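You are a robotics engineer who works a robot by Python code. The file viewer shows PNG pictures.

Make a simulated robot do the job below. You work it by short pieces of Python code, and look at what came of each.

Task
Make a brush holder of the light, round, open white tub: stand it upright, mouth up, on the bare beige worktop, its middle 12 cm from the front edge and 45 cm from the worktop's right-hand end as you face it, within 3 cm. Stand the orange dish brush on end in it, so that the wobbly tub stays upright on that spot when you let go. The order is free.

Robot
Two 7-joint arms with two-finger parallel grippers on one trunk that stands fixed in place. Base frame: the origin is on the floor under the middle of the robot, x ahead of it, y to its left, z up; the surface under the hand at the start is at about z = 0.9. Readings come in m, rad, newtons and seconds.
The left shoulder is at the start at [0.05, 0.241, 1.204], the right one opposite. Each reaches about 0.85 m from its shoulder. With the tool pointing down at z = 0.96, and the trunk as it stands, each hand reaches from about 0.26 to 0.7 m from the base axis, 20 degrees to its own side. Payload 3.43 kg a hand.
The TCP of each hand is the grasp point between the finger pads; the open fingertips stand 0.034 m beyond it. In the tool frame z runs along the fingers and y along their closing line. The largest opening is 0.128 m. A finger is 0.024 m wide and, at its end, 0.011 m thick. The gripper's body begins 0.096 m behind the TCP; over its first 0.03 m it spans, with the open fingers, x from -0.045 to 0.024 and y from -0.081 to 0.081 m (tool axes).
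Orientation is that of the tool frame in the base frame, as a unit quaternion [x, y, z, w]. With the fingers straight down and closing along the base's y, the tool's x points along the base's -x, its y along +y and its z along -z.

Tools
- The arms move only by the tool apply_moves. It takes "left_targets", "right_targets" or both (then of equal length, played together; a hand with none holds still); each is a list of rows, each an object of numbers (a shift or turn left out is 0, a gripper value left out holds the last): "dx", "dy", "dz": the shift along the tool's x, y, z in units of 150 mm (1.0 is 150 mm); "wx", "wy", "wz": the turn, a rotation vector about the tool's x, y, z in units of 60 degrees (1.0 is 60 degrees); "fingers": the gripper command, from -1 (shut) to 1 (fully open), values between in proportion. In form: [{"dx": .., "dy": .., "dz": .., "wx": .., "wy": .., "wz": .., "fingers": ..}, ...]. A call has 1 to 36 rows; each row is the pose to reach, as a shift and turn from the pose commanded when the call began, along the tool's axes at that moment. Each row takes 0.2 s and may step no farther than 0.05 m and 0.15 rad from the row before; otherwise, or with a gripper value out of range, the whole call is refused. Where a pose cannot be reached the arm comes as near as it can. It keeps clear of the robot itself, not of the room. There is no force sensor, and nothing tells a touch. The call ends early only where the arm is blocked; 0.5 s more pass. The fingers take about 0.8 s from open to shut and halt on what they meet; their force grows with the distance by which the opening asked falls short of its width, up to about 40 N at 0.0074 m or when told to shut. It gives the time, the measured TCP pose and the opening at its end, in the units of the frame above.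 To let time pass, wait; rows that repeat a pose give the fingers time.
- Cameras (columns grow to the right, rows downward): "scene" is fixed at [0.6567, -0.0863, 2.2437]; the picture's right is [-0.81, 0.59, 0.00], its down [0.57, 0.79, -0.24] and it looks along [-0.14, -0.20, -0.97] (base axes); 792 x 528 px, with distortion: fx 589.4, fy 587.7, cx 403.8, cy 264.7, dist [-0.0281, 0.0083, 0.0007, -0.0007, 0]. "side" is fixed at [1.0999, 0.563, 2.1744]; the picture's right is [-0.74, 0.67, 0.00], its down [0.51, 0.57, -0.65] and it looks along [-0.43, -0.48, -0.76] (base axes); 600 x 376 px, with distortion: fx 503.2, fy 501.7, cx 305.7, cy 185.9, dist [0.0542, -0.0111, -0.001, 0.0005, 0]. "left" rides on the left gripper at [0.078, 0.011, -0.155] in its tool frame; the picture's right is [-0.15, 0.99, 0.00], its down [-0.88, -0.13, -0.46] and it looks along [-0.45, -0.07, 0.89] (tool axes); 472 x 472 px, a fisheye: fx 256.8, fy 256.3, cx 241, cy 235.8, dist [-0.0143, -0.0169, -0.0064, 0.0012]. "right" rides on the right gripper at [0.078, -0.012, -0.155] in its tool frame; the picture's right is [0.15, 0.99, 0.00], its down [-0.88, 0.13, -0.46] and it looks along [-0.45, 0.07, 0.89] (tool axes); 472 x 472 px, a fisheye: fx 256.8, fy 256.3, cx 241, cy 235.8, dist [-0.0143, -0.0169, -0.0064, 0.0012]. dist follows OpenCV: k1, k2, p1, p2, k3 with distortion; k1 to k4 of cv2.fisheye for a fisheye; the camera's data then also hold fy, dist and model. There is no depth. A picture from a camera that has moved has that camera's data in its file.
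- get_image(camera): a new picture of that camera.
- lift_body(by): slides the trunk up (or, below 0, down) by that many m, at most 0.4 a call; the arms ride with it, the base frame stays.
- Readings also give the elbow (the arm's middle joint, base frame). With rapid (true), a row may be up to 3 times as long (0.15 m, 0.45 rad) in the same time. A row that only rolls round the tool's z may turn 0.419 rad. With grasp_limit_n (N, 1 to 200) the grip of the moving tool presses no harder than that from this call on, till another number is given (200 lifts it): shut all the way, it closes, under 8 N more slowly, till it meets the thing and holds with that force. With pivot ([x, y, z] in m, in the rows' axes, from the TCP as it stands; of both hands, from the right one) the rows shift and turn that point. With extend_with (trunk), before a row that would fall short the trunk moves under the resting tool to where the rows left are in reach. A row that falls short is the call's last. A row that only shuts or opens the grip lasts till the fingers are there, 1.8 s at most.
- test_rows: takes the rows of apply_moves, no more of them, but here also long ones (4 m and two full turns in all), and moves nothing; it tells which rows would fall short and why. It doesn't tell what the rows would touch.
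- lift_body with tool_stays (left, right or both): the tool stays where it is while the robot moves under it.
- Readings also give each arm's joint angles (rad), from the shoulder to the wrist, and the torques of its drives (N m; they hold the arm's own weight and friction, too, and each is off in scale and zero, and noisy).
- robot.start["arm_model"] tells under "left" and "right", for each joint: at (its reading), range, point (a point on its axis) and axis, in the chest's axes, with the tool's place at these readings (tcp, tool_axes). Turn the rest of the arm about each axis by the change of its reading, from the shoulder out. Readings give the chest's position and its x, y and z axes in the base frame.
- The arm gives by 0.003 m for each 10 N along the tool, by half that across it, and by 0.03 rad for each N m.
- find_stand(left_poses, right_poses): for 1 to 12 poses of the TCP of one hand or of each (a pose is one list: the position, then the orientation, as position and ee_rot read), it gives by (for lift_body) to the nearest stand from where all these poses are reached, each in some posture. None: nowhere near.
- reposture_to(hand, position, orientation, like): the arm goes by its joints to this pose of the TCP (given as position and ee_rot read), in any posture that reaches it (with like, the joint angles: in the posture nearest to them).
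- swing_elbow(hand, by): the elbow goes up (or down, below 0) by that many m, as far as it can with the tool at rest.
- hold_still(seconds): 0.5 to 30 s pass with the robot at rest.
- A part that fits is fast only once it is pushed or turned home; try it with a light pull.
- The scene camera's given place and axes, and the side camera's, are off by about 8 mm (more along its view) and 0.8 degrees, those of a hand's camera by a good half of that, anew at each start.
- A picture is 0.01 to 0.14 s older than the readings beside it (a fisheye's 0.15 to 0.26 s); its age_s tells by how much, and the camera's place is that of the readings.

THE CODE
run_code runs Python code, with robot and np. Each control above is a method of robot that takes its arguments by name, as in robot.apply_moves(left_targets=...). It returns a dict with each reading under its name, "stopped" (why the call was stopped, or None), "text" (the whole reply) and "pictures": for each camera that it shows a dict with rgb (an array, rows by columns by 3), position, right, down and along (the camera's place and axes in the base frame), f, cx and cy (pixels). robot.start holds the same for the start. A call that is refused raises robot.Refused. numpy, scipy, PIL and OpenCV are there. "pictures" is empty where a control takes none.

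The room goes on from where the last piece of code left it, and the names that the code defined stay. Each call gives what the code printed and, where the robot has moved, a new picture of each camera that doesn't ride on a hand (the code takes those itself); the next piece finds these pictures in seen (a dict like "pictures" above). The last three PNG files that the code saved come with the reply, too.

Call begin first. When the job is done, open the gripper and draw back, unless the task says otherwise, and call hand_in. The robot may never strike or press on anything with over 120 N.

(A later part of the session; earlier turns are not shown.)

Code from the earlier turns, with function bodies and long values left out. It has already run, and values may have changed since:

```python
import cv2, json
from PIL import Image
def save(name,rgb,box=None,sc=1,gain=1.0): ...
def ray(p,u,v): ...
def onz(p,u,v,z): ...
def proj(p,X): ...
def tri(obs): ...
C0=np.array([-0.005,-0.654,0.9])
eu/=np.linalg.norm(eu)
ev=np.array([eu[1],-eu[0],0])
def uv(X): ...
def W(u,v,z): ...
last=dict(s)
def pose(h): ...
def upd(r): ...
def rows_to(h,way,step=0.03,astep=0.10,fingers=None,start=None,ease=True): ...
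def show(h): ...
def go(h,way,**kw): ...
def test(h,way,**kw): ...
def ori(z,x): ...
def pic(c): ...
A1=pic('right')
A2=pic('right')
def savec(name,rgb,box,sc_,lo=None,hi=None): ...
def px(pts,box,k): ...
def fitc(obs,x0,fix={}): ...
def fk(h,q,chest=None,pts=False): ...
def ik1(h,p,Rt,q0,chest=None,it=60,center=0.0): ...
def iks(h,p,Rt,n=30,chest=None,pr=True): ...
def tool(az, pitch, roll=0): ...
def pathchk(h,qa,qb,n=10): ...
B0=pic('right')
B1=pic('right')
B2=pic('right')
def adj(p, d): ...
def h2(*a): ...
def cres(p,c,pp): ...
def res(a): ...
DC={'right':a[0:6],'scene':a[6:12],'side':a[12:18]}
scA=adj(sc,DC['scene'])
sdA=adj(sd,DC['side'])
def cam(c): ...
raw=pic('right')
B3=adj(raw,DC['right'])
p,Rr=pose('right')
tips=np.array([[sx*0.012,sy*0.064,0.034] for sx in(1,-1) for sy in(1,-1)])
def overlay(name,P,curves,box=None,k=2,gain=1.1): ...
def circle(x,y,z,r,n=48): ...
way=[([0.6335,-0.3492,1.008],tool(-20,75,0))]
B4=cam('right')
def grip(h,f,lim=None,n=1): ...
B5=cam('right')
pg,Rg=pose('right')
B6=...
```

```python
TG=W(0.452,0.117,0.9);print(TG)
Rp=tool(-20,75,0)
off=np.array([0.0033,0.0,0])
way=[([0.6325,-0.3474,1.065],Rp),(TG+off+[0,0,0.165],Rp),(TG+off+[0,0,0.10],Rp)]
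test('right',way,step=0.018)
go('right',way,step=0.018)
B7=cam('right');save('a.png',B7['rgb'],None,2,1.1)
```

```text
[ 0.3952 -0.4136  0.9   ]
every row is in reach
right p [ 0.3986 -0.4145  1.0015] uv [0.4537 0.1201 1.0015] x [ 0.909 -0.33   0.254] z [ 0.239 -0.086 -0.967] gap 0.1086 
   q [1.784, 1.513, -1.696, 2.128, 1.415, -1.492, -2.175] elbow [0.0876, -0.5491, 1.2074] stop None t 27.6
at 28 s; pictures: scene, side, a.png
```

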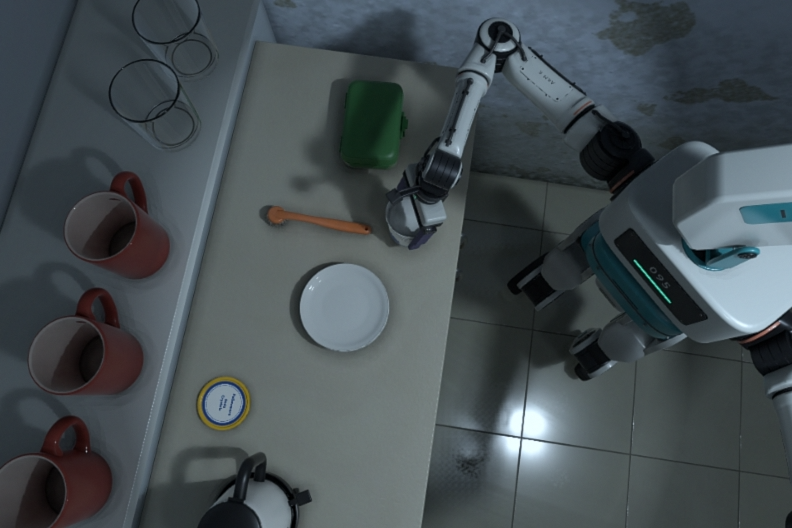

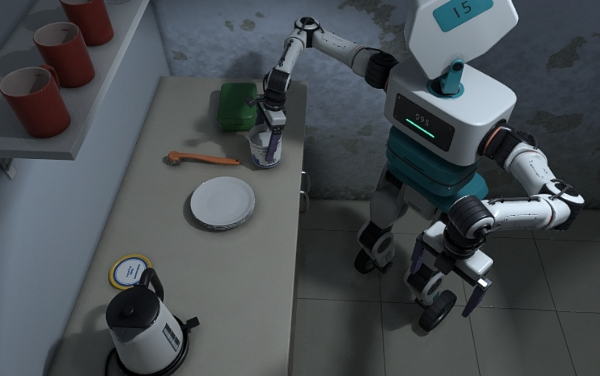

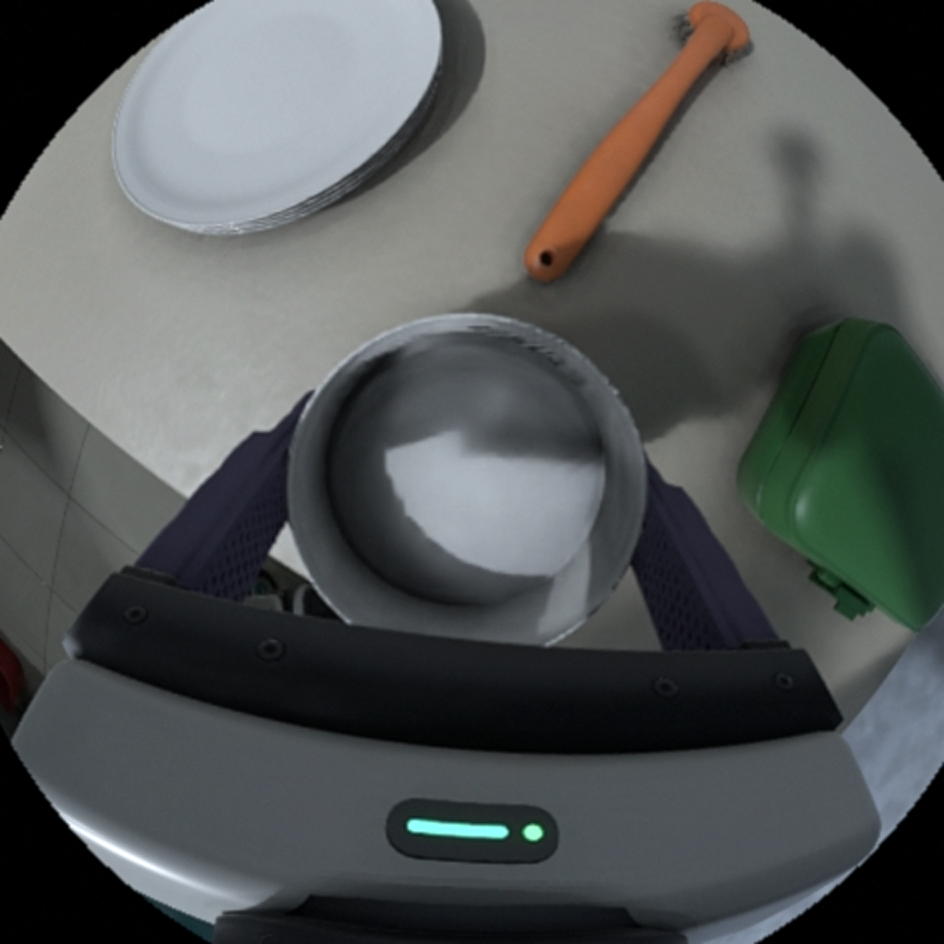

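```python
def dz(h,d,n=2):
    p,Rr=pose(h);return go(h,[(p+[0,0,d],Rr)],step=abs(d)/n+1e-6)
def rimr(P):
    g=cv2.cvtColor(P['rgb'],cv2.COLOR_RGB2GRAY).astype(float)
    out=[]
    for (x0,y0,x1,y1) in [(236,150,236,166),(300,170,288,184),(160,180,175,195)]:
        t=np.linspace(0,1,65);v=cv2.remap(g.astype(np.float32),(x0+(x1-x0)*t).astype(np.float32)[None],(y0+(y1-y0)*t).astype(np.float32)[None],cv2.INTER_CUBIC)[0]
        out.append(round(float(np.argmax(v)/64*np.hypot(x1-x0,y1-y0)),2))
    return out
print(rimr(B7),last['right_joint torques'])
for d in (-0.017,-0.004,-0.003):
    dz('right',d,3 if d<-0.01 else 1);Pq=cam('right');print(rimr(Pq),last['right_joint torques'])
save('a.png',Pq['rgb'],None,2,1.1)
Sd=cam('side');savec('b.png',Sd['rgb'],(225,110,305,190),10)
```

```text
[7.25, 13.25, 7.95] [5.48, -3.07, 5.28, -0.48, -0.41, 0.13, 0.07]
right p [ 0.3997 -0.4128  0.9827] uv [0.4557 0.1197 0.9827] x [ 0.909 -0.33   0.254] z [ 0.239 -0.086 -0.967] gap 0.1086 
   q [1.747, 1.517, -1.719, 2.131, 1.382, -1.445, -2.166] elbow [0.0849, -0.5509, 1.2043] stop None t 28.6
[7.5, 13.54, 7.95] [5.77, -1.7, 5.19, -0.22, -0.45, 0.13, 0.07]
right p [ 0.3991 -0.4139  0.9834] uv [0.4545 0.12   0.9834] x [ 0.908 -0.33   0.257] z [ 0.242 -0.087 -0.966] gap 0.1086 
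   q [1.744, 1.518, -1.721, 2.133, 1.377, -1.438, -2.164] elbow [0.0849, -0.5509, 1.2043] stop None t 28.9
[7.5, 13.25, 7.95] [4.46, -1.73, 4.28, -0.45, -0.28, 0.16, 0.13]
right p [ 0.3991 -0.4137  0.9831] uv [0.4546 0.1199 0.9831] x [ 0.908 -0.33   0.258] z [ 0.242 -0.089 -0.966] gap 0.1086 
   q [1.74, 1.518, -1.721, 2.133, 1.374, -1.435, -2.164] elbow [0.0849, -0.5509, 1.2043] stop None t 29.3
[7.25, 13.25, 7.95] [3.0, -1.29, 2.8, -0.53, -0.17, -0.19, 0.0]
at 29 s; pictures: scene, side, a.png, b.png
```

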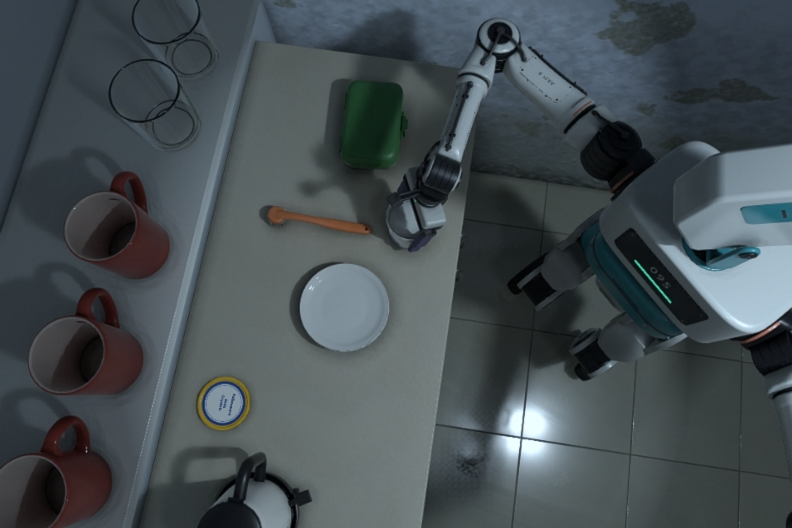

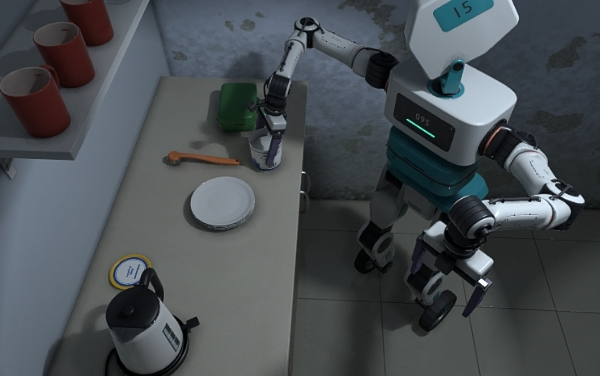

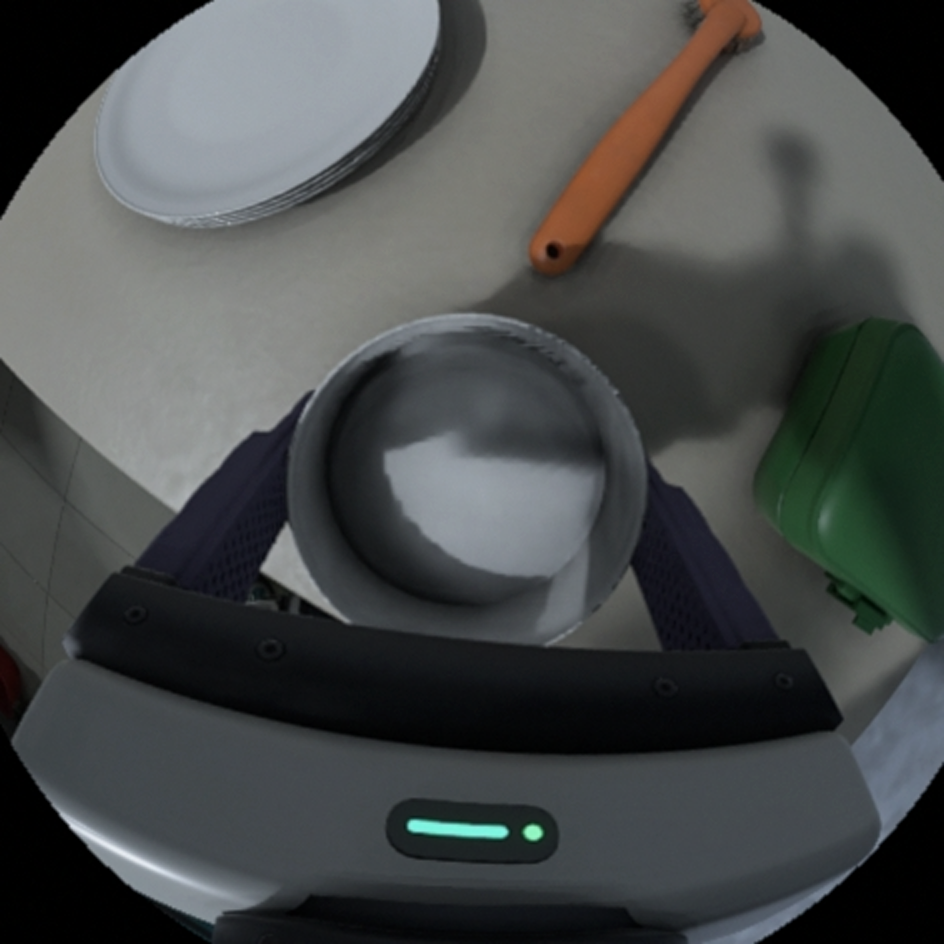

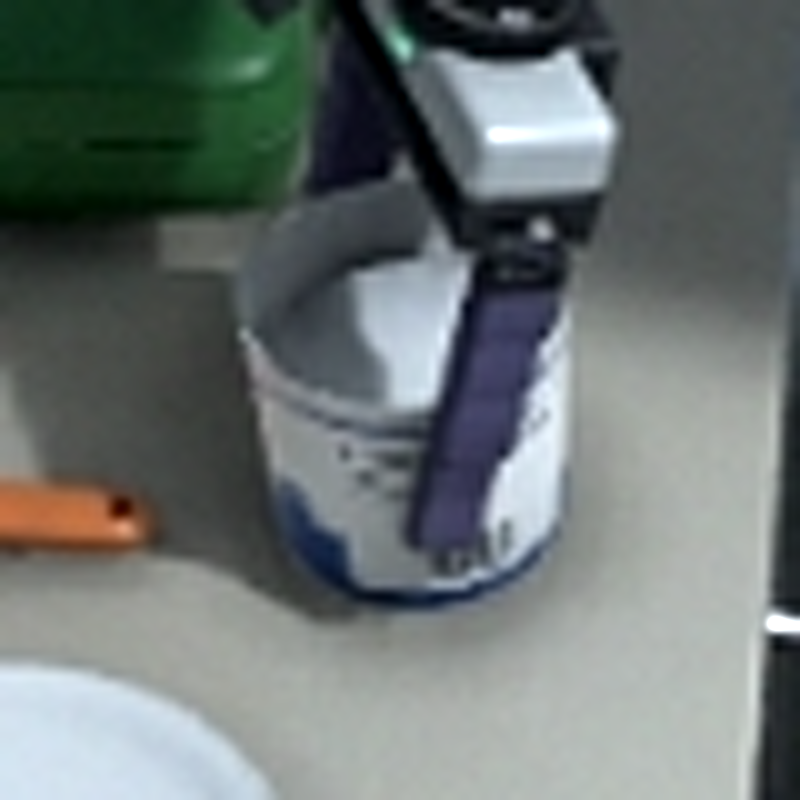

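```python
dz('right',0.005,1);print(last['right_joint torques'])
r=upd(robot.apply_moves(right_targets=[{'fingers':f} for f in (0.75,0.85,1,1,1)]));show('right')
dz('right',0.10,8)
C1=cam('right');save('a.png',C1['rgb'],None,2,1.1)
Sd=cam('side');savec('b.png',Sd['rgb'],(225,110,305,190),10)
```

```text
right p [ 0.3988 -0.4143  0.9832] uv [0.454  0.1201 0.9832] x [ 0.909 -0.33   0.254] z [ 0.239 -0.086 -0.967] gap 0.1086 
   q [1.74, 1.518, -1.717, 2.133, 1.379, -1.44, -2.168] elbow [0.0849, -0.5509, 1.2043] stop None t 29.8
[5.76, -1.52, 5.15, -0.91, -0.32, 0.06, 0.01]
right p [ 0.3996 -0.4133  0.9815] uv [0.4553 0.1199 0.9815] x [ 0.909 -0.33   0.254] z [ 0.239 -0.086 -0.967] gap 0.1275 
   q [1.74, 1.52, -1.717, 2.133, 1.377, -1.438, -2.168] elbow [0.0849, -0.5509, 1.2043] stop None t 30.9
right p [ 0.3983 -0.4146  1.0818] uv [0.4534 0.1199 1.0818] x [ 0.909 -0.33   0.254] z [ 0.239 -0.086 -0.967] gap 0.1275 
   q [1.885, 1.47, -1.541, 2.072, 1.553, -1.703, -2.208] elbow [0.0989, -0.5448, 1.226] stop None t 33.0
at 33 s; pictures: scene, side, a.png, b.png
```

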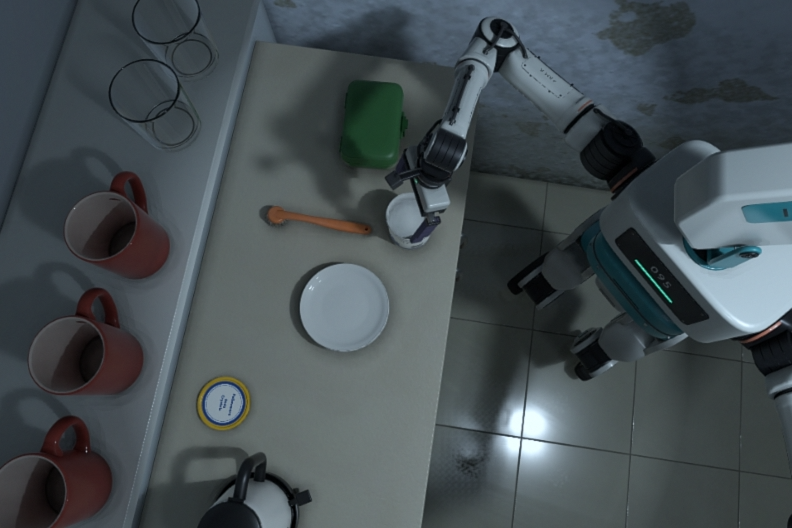

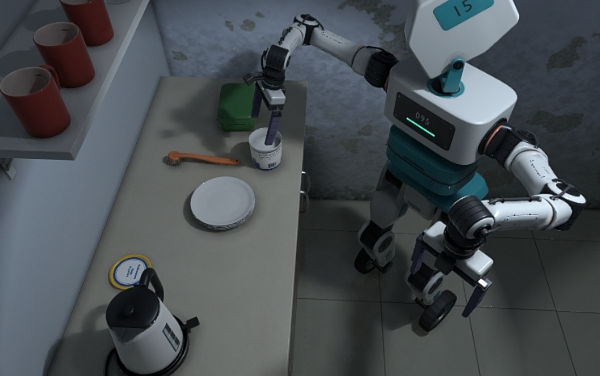

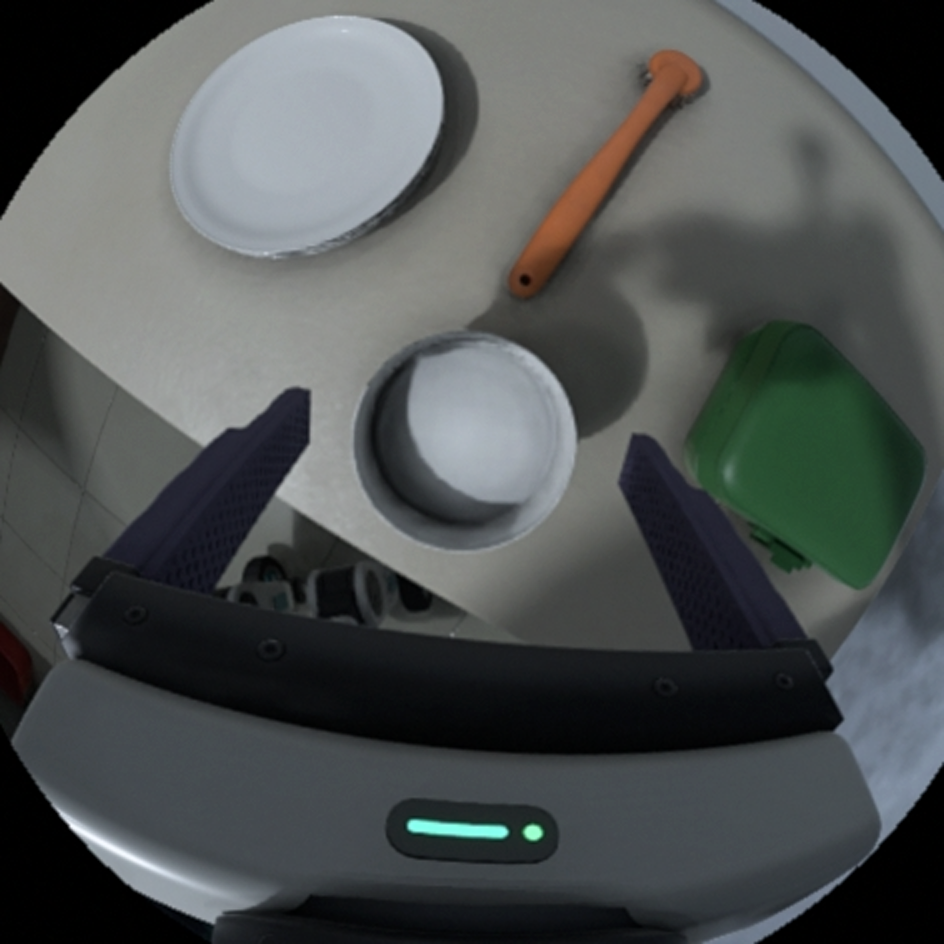

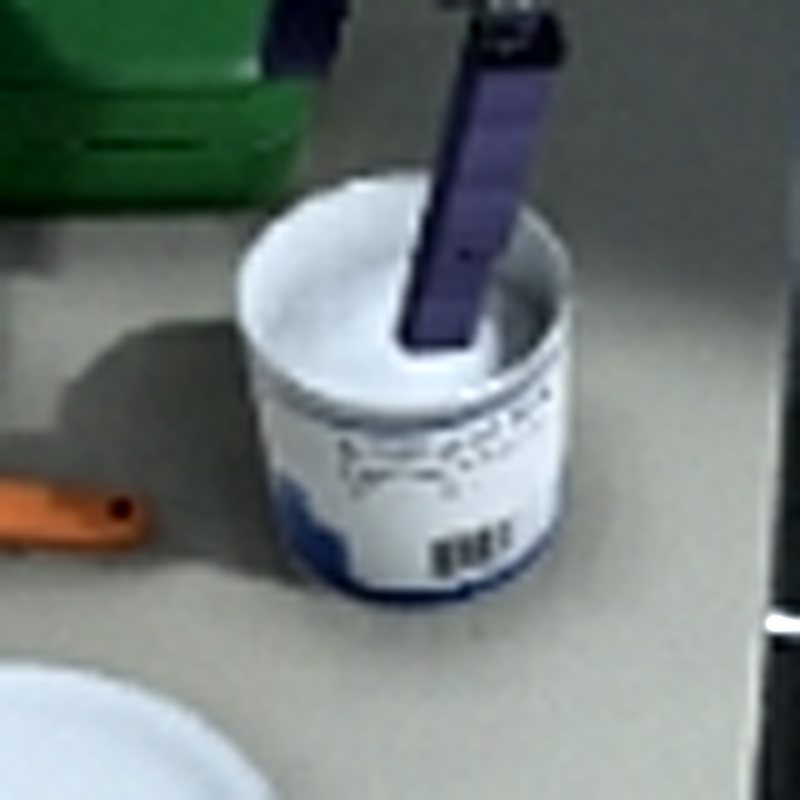

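```python
rimC1=px([(353,440),(375,378),(420,341),(470,331),(530,347),(567,390),(577,440),(560,500),(520,538),(468,550),(410,535),(368,495)],(0,0),2)
print(fitc([(C1,rimC1)],[.395,-.414,1.009,.0545],{'r':.0545}))
TC=np.array([0.3955,-0.4145,0.9])
grip('right',-1,20,2)
Rv=tool(-20,88,0)
go('right',[(TC+[0,0,0.165],Rv),(TC+[0,0,0.122],Rv)],step=0.012,astep=0.05)
t0=np.array(last['right_joint torques']);print(t0)
for i in range(12):
    p,Rr=pose('right')
    upd(robot.apply_moves(right_targets=rows_to('right',[(p+[0,0,-0.003],Rr)])))
    t=np.array(last['right_joint torques']);print('tip z',round(last['right_position'][2]-0.034,4),t-t0)
    if (t0-t)[[0,2]].sum()>1.5: print('touch');break
C2=cam('right');save('a.png',C2['rgb'],None,2,1.1)
Sd=cam('side');savec('b.png',Sd['rgb'],(225,110,305,190),10)
```

```text
(array([ 0.3958, -0.415 ,  1.0079,  0.0545]), np.float64(0.0005272975882434309))
right p [ 0.3983 -0.4145  1.0819] uv [0.4535 0.1198 1.0819] x [ 0.909 -0.33   0.254] z [ 0.239 -0.086 -0.967] gap 0.0003 
   q [1.885, 1.47, -1.541, 2.072, 1.553, -1.705, -2.206] elbow [0.0989, -0.5448, 1.226] stop None t 38.3
right p [ 0.3948 -0.4148  1.0214] uv [0.4508 0.1176 1.0214] x [ 0.94  -0.341  0.031] z [ 0.029 -0.011 -1.   ] gap 0.0003 
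   q [1.778, 1.403, -1.642, 1.923, 1.623, -1.662, -2.271] elbow [0.1193, -0.5411, 1.2257] stop None t 40.5
[ 7.18 -2.89  5.34 -0.97 -0.14 -0.02  0.02]
tip z 0.9865 [-0.45  0.2   0.03  0.08 -0.07  0.01  0.04]
tip z 0.9832 [-0.39  0.94  0.01  0.38 -0.05  0.04  0.01]
tip z 0.9801 [-0.36  0.97  0.02  0.2  -0.05  0.03  0.02]
tip z 0.9766 [-0.2   0.33  0.12  0.02 -0.02  0.01 -0.01]
tip z 0.974 [-0.48  0.31 -0.05 -0.06 -0.05  0.03 -0.03]
tip z 0.9706 [-0.26  1.18 -0.17  0.39 -0.01  0.03  0.03]
tip z 0.9675 [-0.42  1.28 -0.04  0.45 -0.04  0.04  0.04]
tip z 0.9648 [-0.3   1.33 -0.01  0.4  -0.06  0.04  0.05]
tip z 0.9616 [-0.56  0.86 -0.09  0.19 -0.05  0.06  0.03]
tip z 0.9592 [-0.16  1.44  0.13  0.38 -0.06  0.02  0.05]
tip z 0.9564 [-0.5   1.17 -0.12  0.2  -0.07  0.05  0.01]
tip z 0.953 [-0.62  1.15 -0.08  0.16 -0.08  0.07  0.04]
at 47 s; pictures: scene, side, a.png, b.png
```

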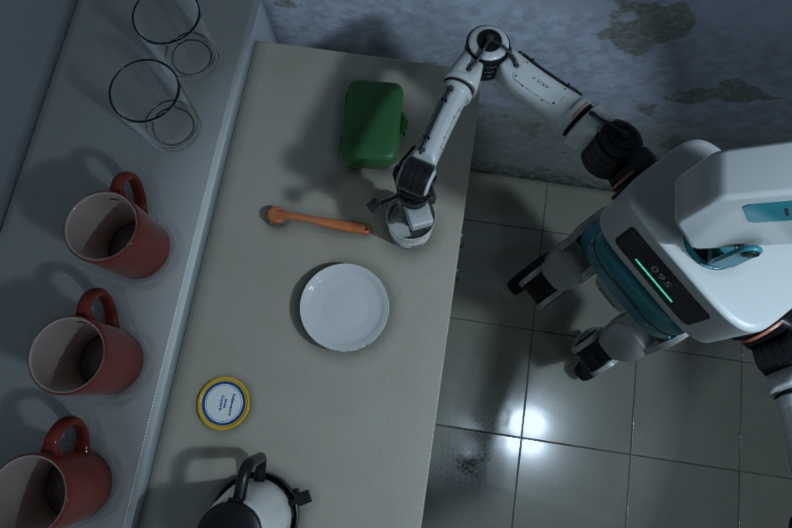

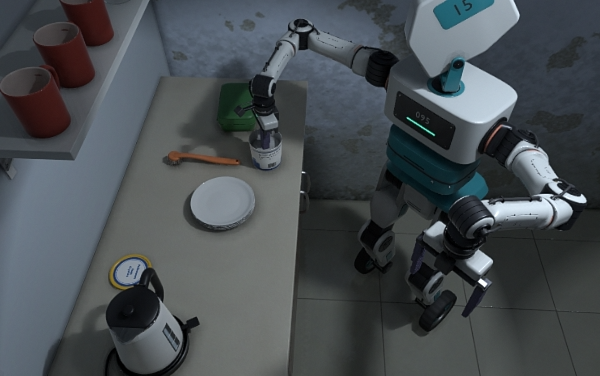

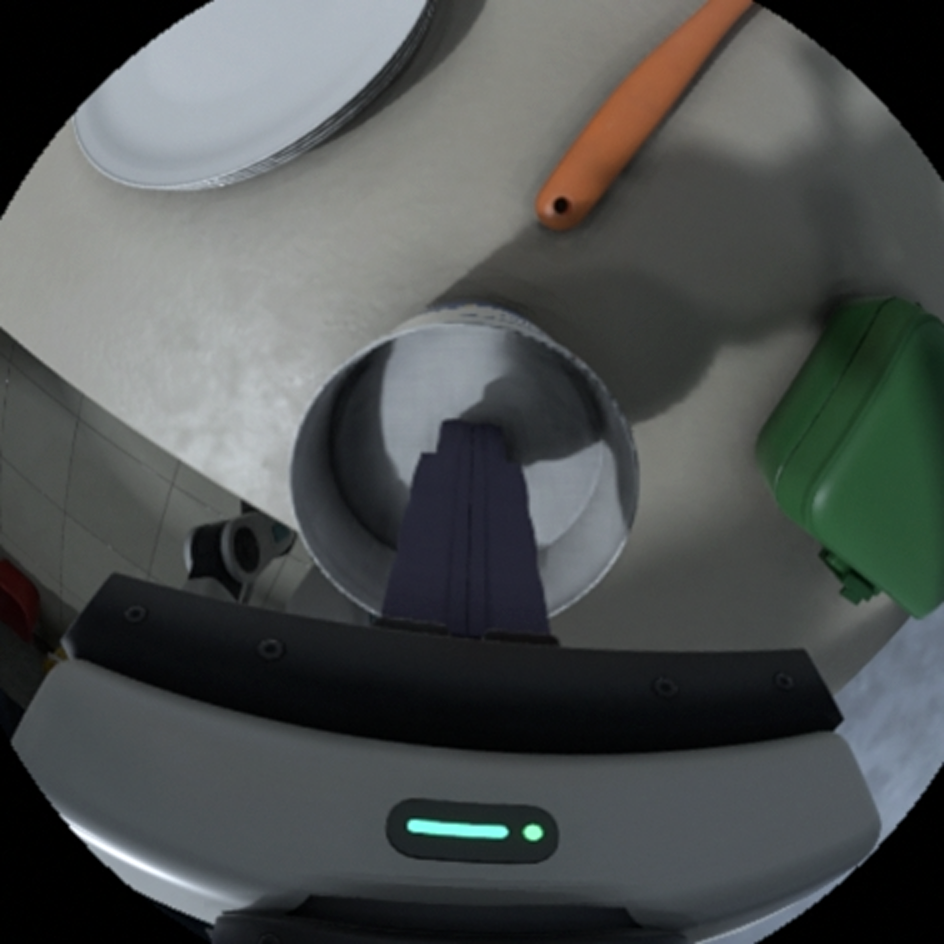

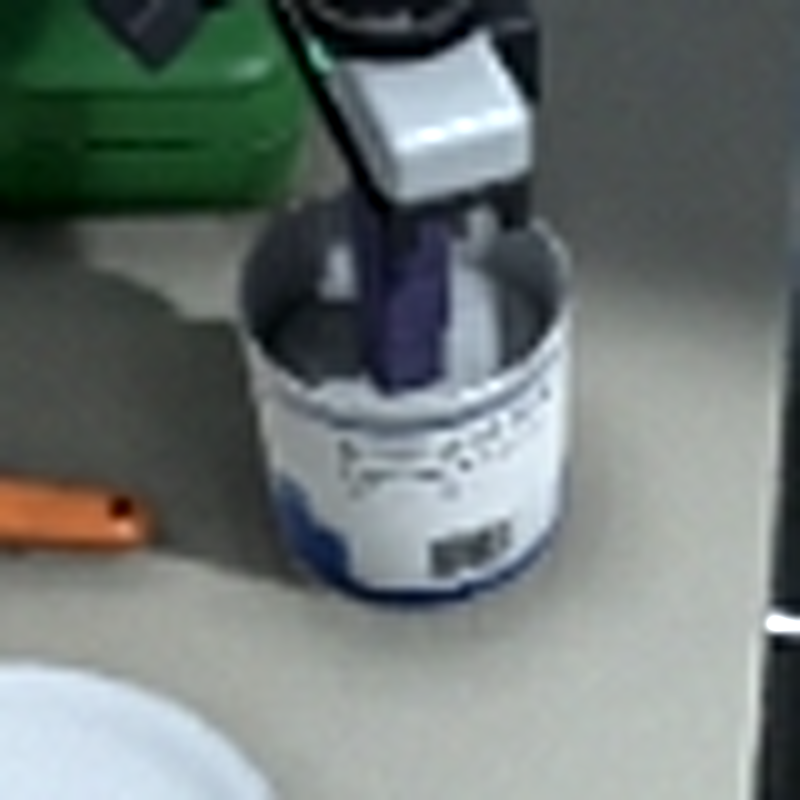

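```python
t0=np.array(last['right_joint torques'])
for i in range(18):
    p,Rr=pose('right')
    if p[2]-0.034<0.903: break
    upd(robot.apply_moves(right_targets=rows_to('right',[(p+[0,0,-0.003],Rr)])))
    t=np.array(last['right_joint torques']);print('tip z',round(last['right_position'][2]-0.034,4),t-t0)
    if (t0-t)[[0,2]].sum()>1.2: print('touch');break
go('right',[(np.r_[pose('right')[0][:2],1.10],Rv)],step=0.015)
C2=cam('right');save('a.png',C2['rgb'],None,2,1.1)
```

```text
tip z 0.9492 [ 0.38  0.03  0.07  0.29  0.07 -0.07  0.  ]
tip z 0.947 [ 0.39  0.46  0.23  0.2   0.01 -0.02  0.  ]
tip z 0.9431 [ 0.41  0.27  0.21  0.2   0.02 -0.03  0.02]
tip z 0.9406 [ 0.19 -0.29  0.04  0.12  0.03 -0.03  0.  ]
tip z 0.938 [ 0.21  0.06  0.04  0.13  0.05 -0.07 -0.02]
tip z 0.9348 [ 0.24 -0.15  0.1   0.13  0.04 -0.03  0.  ]
tip z 0.9306 [ 0.4   0.37  0.27  0.26  0.02 -0.01  0.02]
tip z 0.9278 [ 0.01  0.02 -0.05  0.1   0.03 -0.01  0.  ]
tip z 0.9262 [ 0.26  0.16  0.09  0.28  0.05 -0.05 -0.01]
tip z 0.9233 [ 0.36  0.26  0.01  0.27  0.04 -0.04  0.02]
tip z 0.9202 [ 0.33  0.22  0.04  0.27  0.02 -0.05  0.01]
tip z 0.916 [ 0.35  0.32  0.07  0.17  0.01 -0.06  0.03]
tip z 0.9134 [ 0.27  0.58 -0.05  0.44  0.02 -0.02  0.03]
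tip z 0.9108 [ 0.51  0.44  0.03  0.3   0.06 -0.04  0.02]
tip z 0.9064 [ 0.39  0.43  0.2   0.17  0.04 -0.05  0.01]
tip z 0.9051 [ 0.27  0.49 -0.08  0.08  0.01 -0.04  0.  ]
tip z 0.9046 [-1.33  0.14 -1.16  0.28  0.15  0.07 -0.01]
touch
right p [ 0.3951 -0.4147  1.0962] uv [0.4511 0.1177 1.0962] x [ 0.939 -0.342  0.034] z [ 0.033 -0.01  -0.999] gap 0.0003 
   q [1.902, 1.351, -1.548, 1.852, 1.716, -1.859, -2.271] elbow [0.1329, -0.5388, 1.2393] stop None t 57.5
at 58 s; pictures: scene, side, a.png
```

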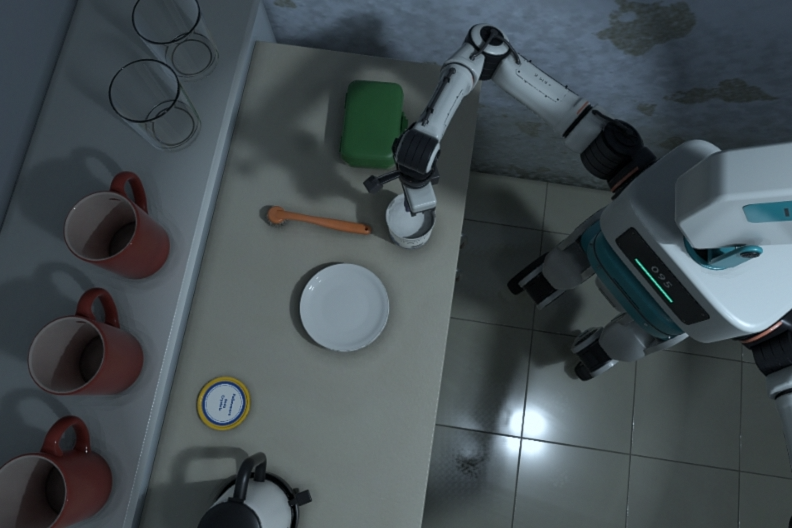

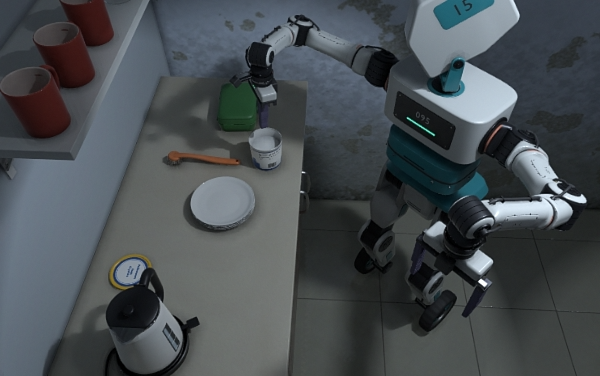

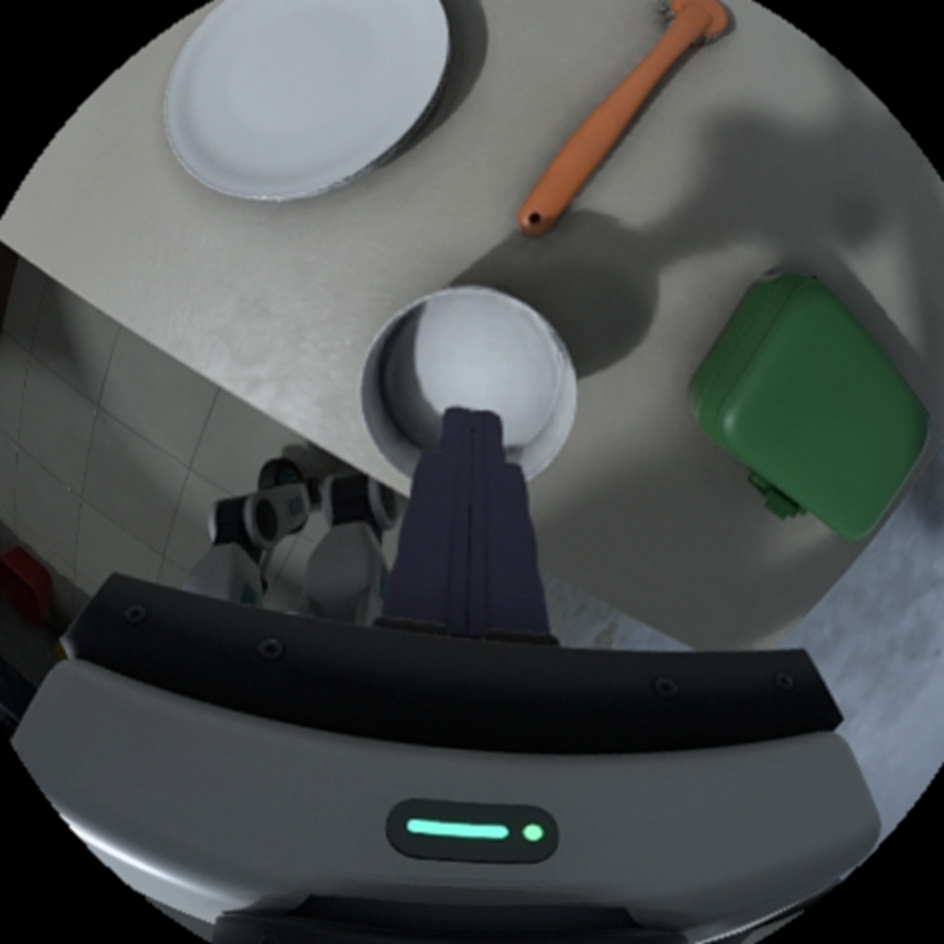

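```python
azv=np.degrees(np.arctan2(ev[1],ev[0]));print(azv)
way=[(W(0.468,0.27,1.09),tool(azv,75,0))]
test('right',way)
go('right',way,fingers=1.0,step=0.025)
D1=cam('right')
way=[(W(0.468,0.29,1.02),tool(azv,68,0))]
go('right',way,step=0.02)
D2=cam('right')
save('a.png',D1['rgb'],None,2,1.1);save('b.png',D2['rgb'],None,2,1.1)
savec('c.png',B4['rgb'],(360,140,470,310),6)
```

```text
-44.492580486593695
every row is in reach
right p [ 0.517  -0.5099  1.0918] uv [0.4686 0.2714 1.0918] x [ 0.689 -0.676  0.262] z [ 0.19  -0.18  -0.965] gap 0.1277 
   q [1.854, 1.168, -1.609, 1.408, 1.421, -1.663, -2.157] elbow [0.1843, -0.5208, 1.2488] stop None t 59.4
right p [ 0.5281 -0.5214  1.019 ] uv [0.4682 0.2874 1.019 ] x [ 0.663 -0.65   0.373] z [ 0.267 -0.26  -0.928] gap 0.1277 
   q [1.702, 1.227, -1.651, 1.513, 1.276, -1.431, -2.063] elbow [0.175, -0.5268, 1.2247] stop None t 60.6
at 61 s; pictures: scene, side, a.png, b.png, c.png
```

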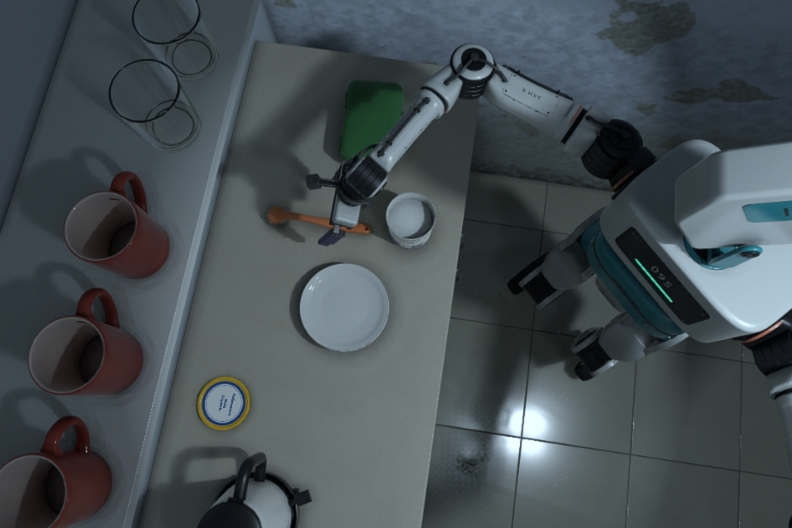

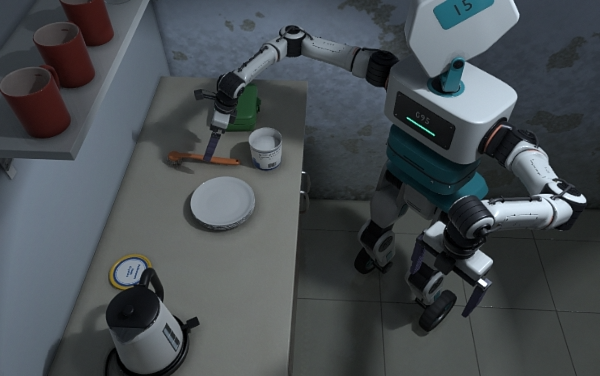

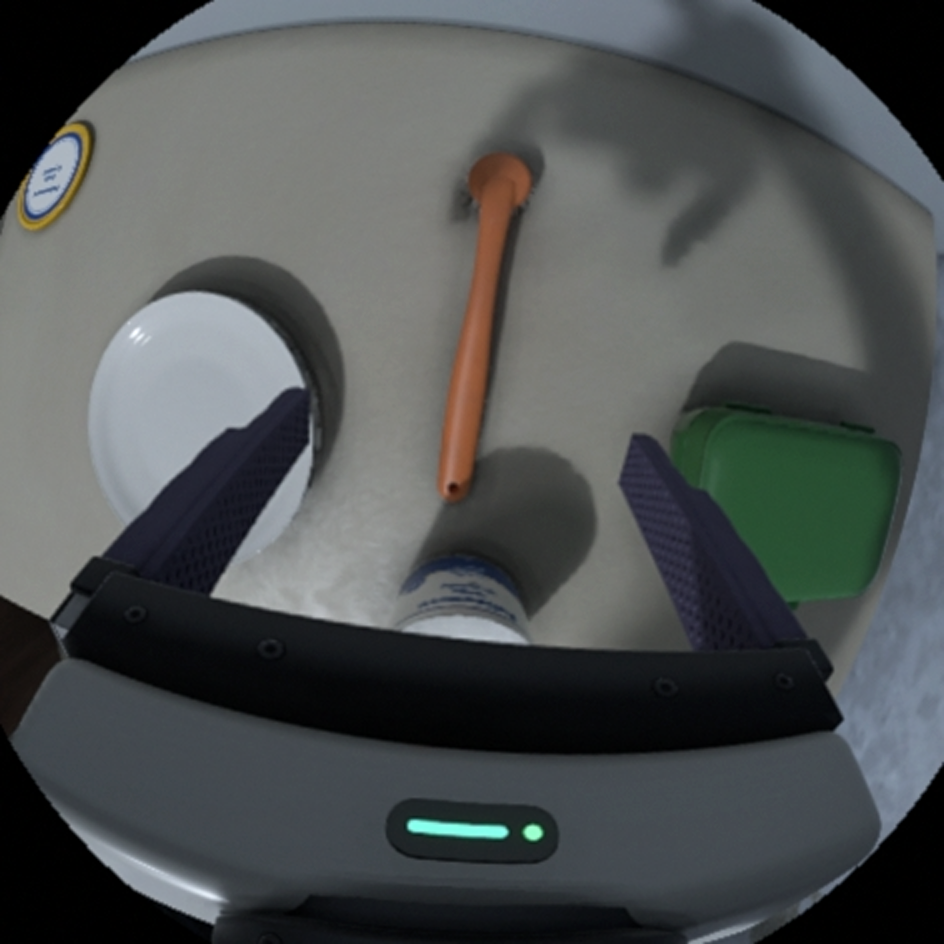

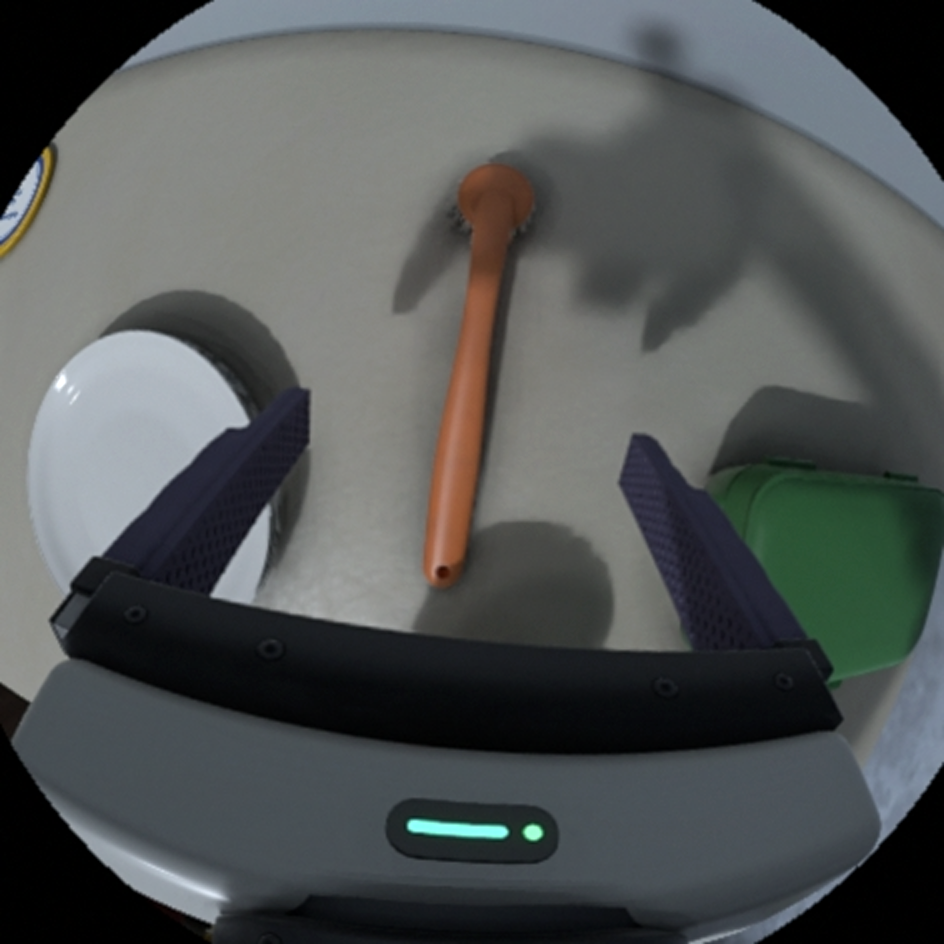

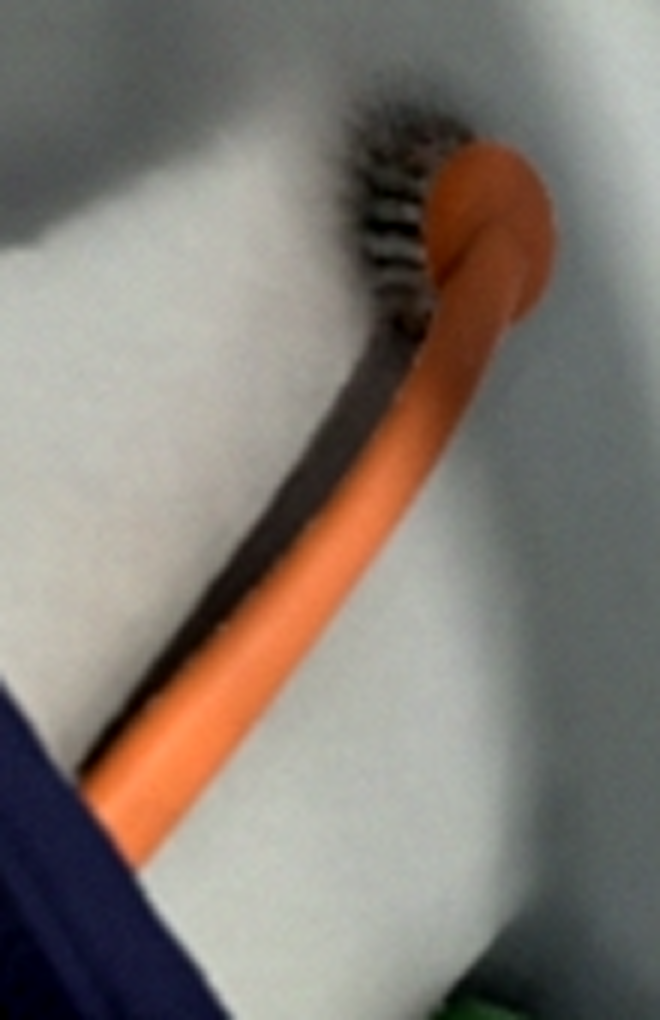

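```python
def omask(P):
    im=P['rgb'].astype(float);return ((im[...,0]-im[...,2])/(im.sum(2)+20)>0.11)&(im[...,0]>1.2*im[...,1])
def fmask(P):
    im=P['rgb'].astype(float);m=((im[...,2]>im[...,1]*1.12)&(im[...,0]>im[...,1]*0.95)&(im.sum(2)<330))
    m=cv2.dilate(m.astype(np.uint8),np.ones((7,7)))>0; m[295:]=True; return m
views=[(adj(A2,DC['right']),1),(adj(A1,DC['right']),1),(adj(B0,DC['right']),1),(adj(B2,DC['right']),1),(B4,1),(B6,1),(B7,1),(C1,1),(D1,1),(D2,1),(scA,0),(sdA,0)]
us=np.arange(0.44,0.50,0.001);vs=np.arange(0.195,0.47,0.001);zs=np.arange(0.895,0.96,0.001)
G=np.stack(np.meshgrid(us,vs,zs,indexing='ij'),-1).reshape(-1,3)
X=C0+G[:,:1]*eu+G[:,1:2]*ev+(G[:,2:]-0.9)*np.array([0,0,1.])
bad=np.zeros(len(X))
for P,hh in views:
    m=omask(P)
    if hh: m=m|fmask(P)
    if hh: Q=proj(P,X)
    else:
        c=(X-P['position'])@np.array([P['right'],P['down'],P['along']]).T;n=c[:,:2]/c[:,2:];r2=(n**2).sum(1,keepdims=True)
        Q=n*(1+P['dist'][0]*r2)*[P['f'],P['fy']]+[P['cx'],P['cy']]
    Qi=np.round(Q).astype(int);ok=(Qi[:,0]>=0)&(Qi[:,0]<m.shape[1])&(Qi[:,1]>=0)&(Qi[:,1]<m.shape[0])
    if hh: ok&=np.hypot(Q[:,0]-241,Q[:,1]-236)<262
    b=np.zeros(len(X));b[ok]=~m[Qi[ok,1],Qi[ok,0]];bad+=b
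occ=(bad<=2).reshape(len(us),len(vs),len(zs))
for j in range(0,len(vs),8):
    o=occ[:,j]
    if o.any():
        a,b=np.nonzero(o);print(round(vs[j],3),'u',us[a].mean().round(4),'w',np.ptp(us[a]).round(3),'z',zs[b].min().round(3),zs[b].mean().round(4),zs[b].max().round(3),o.sum())
print(G[occ.ravel()].mean(0),occ.sum(),G[occ.ravel()].min(0),G[occ.ravel()].max(0))
im=np.r_[occ.any(0).T[::-1],occ.any(2)].astype(np.uint8)*255
Image.fromarray(cv2.resize(im,None,fx=4,fy=4,interpolation=0)).save('a.png')
savec('b.png',B1['rgb'],(345,220,410,305),10)
```

```text
0.211 u 0.4735 w 0.015 z 0.895 0.9273 0.959 571
0.219 u 0.471 w 0.023 z 0.895 0.9227 0.959 1095
0.227 u 0.4707 w 0.025 z 0.895 0.9231 0.959 1216
0.235 u 0.4709 w 0.026 z 0.895 0.9238 0.959 1312
0.243 u 0.4708 w 0.026 z 0.895 0.9243 0.959 1340
0.251 u 0.4709 w 0.027 z 0.895 0.9239 0.959 1358
0.259 u 0.4712 w 0.027 z 0.895 0.9226 0.959 1299
0.267 u 0.471 w 0.027 z 0.895 0.9233 0.959 1313
0.275 u 0.4709 w 0.027 z 0.895 0.9136 0.943 858
0.283 u 0.4706 w 0.027 z 0.895 0.914 0.942 877
0.291 u 0.47 w 0.027 z 0.895 0.914 0.943 852
0.299 u 0.47 w 0.026 z 0.895 0.9148 0.944 863
0.307 u 0.4695 w 0.025 z 0.895 0.9158 0.944 861
0.315 u 0.469 w 0.024 z 0.895 0.9162 0.944 809
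0.323 u 0.4687 w 0.023 z 0.895 0.9171 0.946 768
0.331 u 0.4683 w 0.022 z 0.895 0.9188 0.946 705
0.339 u 0.468 w 0.021 z 0.895 0.9196 0.946 641
0.347 u 0.4678 w 0.021 z 0.895 0.921 0.946 582
0.355 u 0.4679 w 0.019 z 0.895 0.9236 0.949 562
0.363 u 0.4678 w 0.02 z 0.9 0.9248 0.949 546
0.371 u 0.4681 w 0.019 z 0.902 0.9267 0.95 506
0.379 u 0.4682 w 0.019 z 0.904 0.9289 0.954 535
0.387 u 0.4683 w 0.022 z 0.904 0.9295 0.955 550
0.395 u 0.4688 w 0.027 z 0.903 0.9301 0.957 596
0.403 u 0.4697 w 0.03 z 0.903 0.9314 0.959 697
0.411 u 0.4716 w 0.032 z 0.903 0.9343 0.959 932
0.419 u 0.4716 w 0.035 z 0.9 0.9324 0.959 1325
0.427 u 0.4702 w 0.04 z 0.895 0.9284 0.959 1696
0.435 u 0.4684 w 0.041 z 0.895 0.924 0.953 1736
0.443 u 0.4662 w 0.04 z 0.895 0.9188 0.945 1470
0.451 u 0.4628 w 0.033 z 0.895 0.9129 0.934 1008
0.459 u 0.4582 w 0.025 z 0.895 0.9036 0.916 380
0.467 u 0.4575 w 0.001 z 0.895 0.896 0.897 6
[0.4694 0.3326 0.9224] 238167 [0.446 0.206 0.895] [0.49  0.468 0.959]
at 61 s; pictures: a.png, b.png
```

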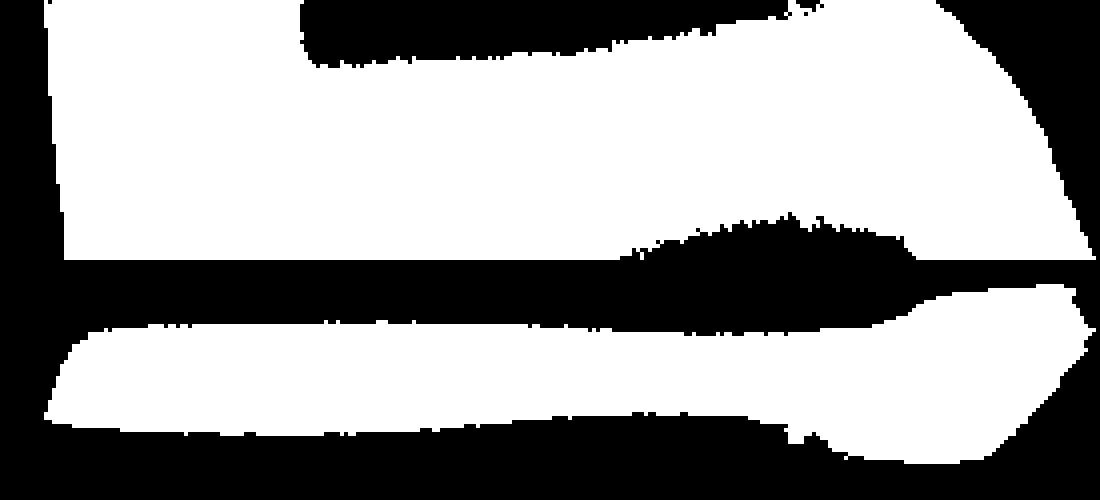

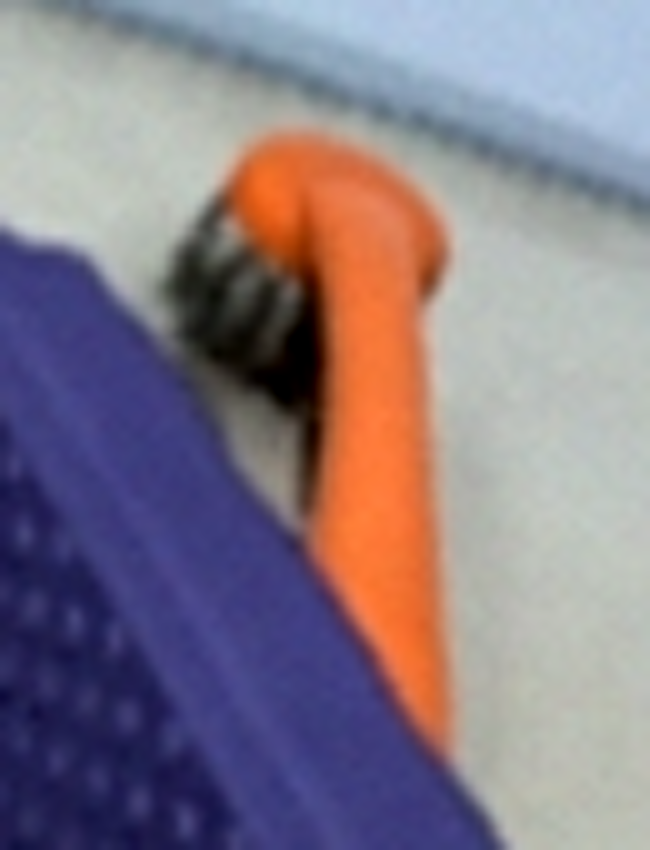

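```python
occ=(bad<=0).reshape(len(us),len(vs),len(zs))
for j in range(0,len(vs),8):
    o=occ[:,j]
    if o.any():
        a,b=np.nonzero(o);print(round(vs[j],3),'u',us[a].mean().round(4),'w',np.ptp(us[a]).round(3),'z',zs[b].min().round(3),zs[b].mean().round(4),zs[b].max().round(3),o.sum())
print(G[occ.ravel()].mean(0),occ.sum(),G[occ.ravel()].min(0),G[occ.ravel()].max(0))
im=np.r_[occ.any(0).T[::-1],occ.any(2)].astype(np.uint8)*255
Image.fromarray(cv2.resize(im,None,fx=4,fy=4,interpolation=0)).save('a.png')
X,e=tri([(D1,*h2(453,487)),(D2,*h2(442,572)),(C1,*h2(525,280)),(B7,*h2(546,259)),(adj(B2,DC['right']),*h2(655,627)),(adj(A2,DC['right']),*h2(333,181))]);print(uv(X),e)
X,e=tri([(D1,*h2(500,180)),(D2,*h2(496,198)),(B4,*h2(883,359)),(adj(B1,DC['right']),*h2(758,484)),(adj(A2,DC['right']),*h2(157,359))]);print(uv(X),e)
```

```text
0.211 u 0.4698 w 0.008 z 0.906 0.9133 0.917 36
0.219 u 0.4701 w 0.02 z 0.895 0.9094 0.928 484
0.227 u 0.4708 w 0.022 z 0.895 0.9102 0.933 576
0.235 u 0.4708 w 0.022 z 0.895 0.9103 0.934 569
0.243 u 0.4708 w 0.024 z 0.895 0.9126 0.938 687
0.251 u 0.471 w 0.024 z 0.895 0.9124 0.938 709
0.259 u 0.4707 w 0.024 z 0.895 0.9121 0.937 683
0.267 u 0.4708 w 0.024 z 0.895 0.912 0.937 679
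0.275 u 0.4708 w 0.024 z 0.895 0.9128 0.94 709
0.283 u 0.4706 w 0.024 z 0.895 0.9135 0.941 734
0.291 u 0.47 w 0.023 z 0.895 0.9138 0.94 694
0.299 u 0.4697 w 0.023 z 0.895 0.914 0.941 698
0.307 u 0.4693 w 0.022 z 0.895 0.9149 0.942 692
0.315 u 0.4687 w 0.021 z 0.895 0.9158 0.942 670
0.323 u 0.4685 w 0.019 z 0.895 0.9165 0.942 588
0.331 u 0.4682 w 0.019 z 0.895 0.9185 0.944 556
0.339 u 0.4683 w 0.017 z 0.898 0.9212 0.944 462
0.347 u 0.468 w 0.017 z 0.898 0.9214 0.943 412
0.355 u 0.4682 w 0.017 z 0.902 0.9245 0.947 391
0.363 u 0.4679 w 0.017 z 0.902 0.9255 0.948 381
0.371 u 0.4683 w 0.017 z 0.907 0.9278 0.947 358
0.379 u 0.4685 w 0.017 z 0.907 0.9289 0.95 368
0.387 u 0.4687 w 0.016 z 0.912 0.9312 0.951 337
0.395 u 0.4691 w 0.019 z 0.912 0.9317 0.953 378
0.403 u 0.4689 w 0.02 z 0.908 0.9307 0.955 434
0.411 u 0.4714 w 0.027 z 0.906 0.934 0.959 647
0.419 u 0.4723 w 0.033 z 0.906 0.9339 0.959 1048
0.427 u 0.4699 w 0.038 z 0.896 0.9281 0.956 1357
0.435 u 0.468 w 0.039 z 0.895 0.9235 0.95 1387
0.443 u 0.4658 w 0.037 z 0.895 0.9187 0.941 1157
0.451 u 0.4611 w 0.028 z 0.895 0.9115 0.929 598
0.459 u 0.4559 w 0.013 z 0.895 0.904 0.913 90
[0.4692 0.3426 0.9195] 156370 [0.448 0.211 0.895] [0.489 0.461 0.959]
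[0.4694 0.2198 0.9097] [0.0005319042848523247, 0.0019668096709869326, 0.00041744407872391134, 0.0011611730214343443, 0.0002997193366780064, 0.002678203472025131]
[0.4699 0.431  0.9306] [0.001955858493144744, 0.0012020015008834312, 0.0026233716765952588, 0.0024934723310607344, 0.0032479871929430065]
at 61 s; pictures: a.png
```

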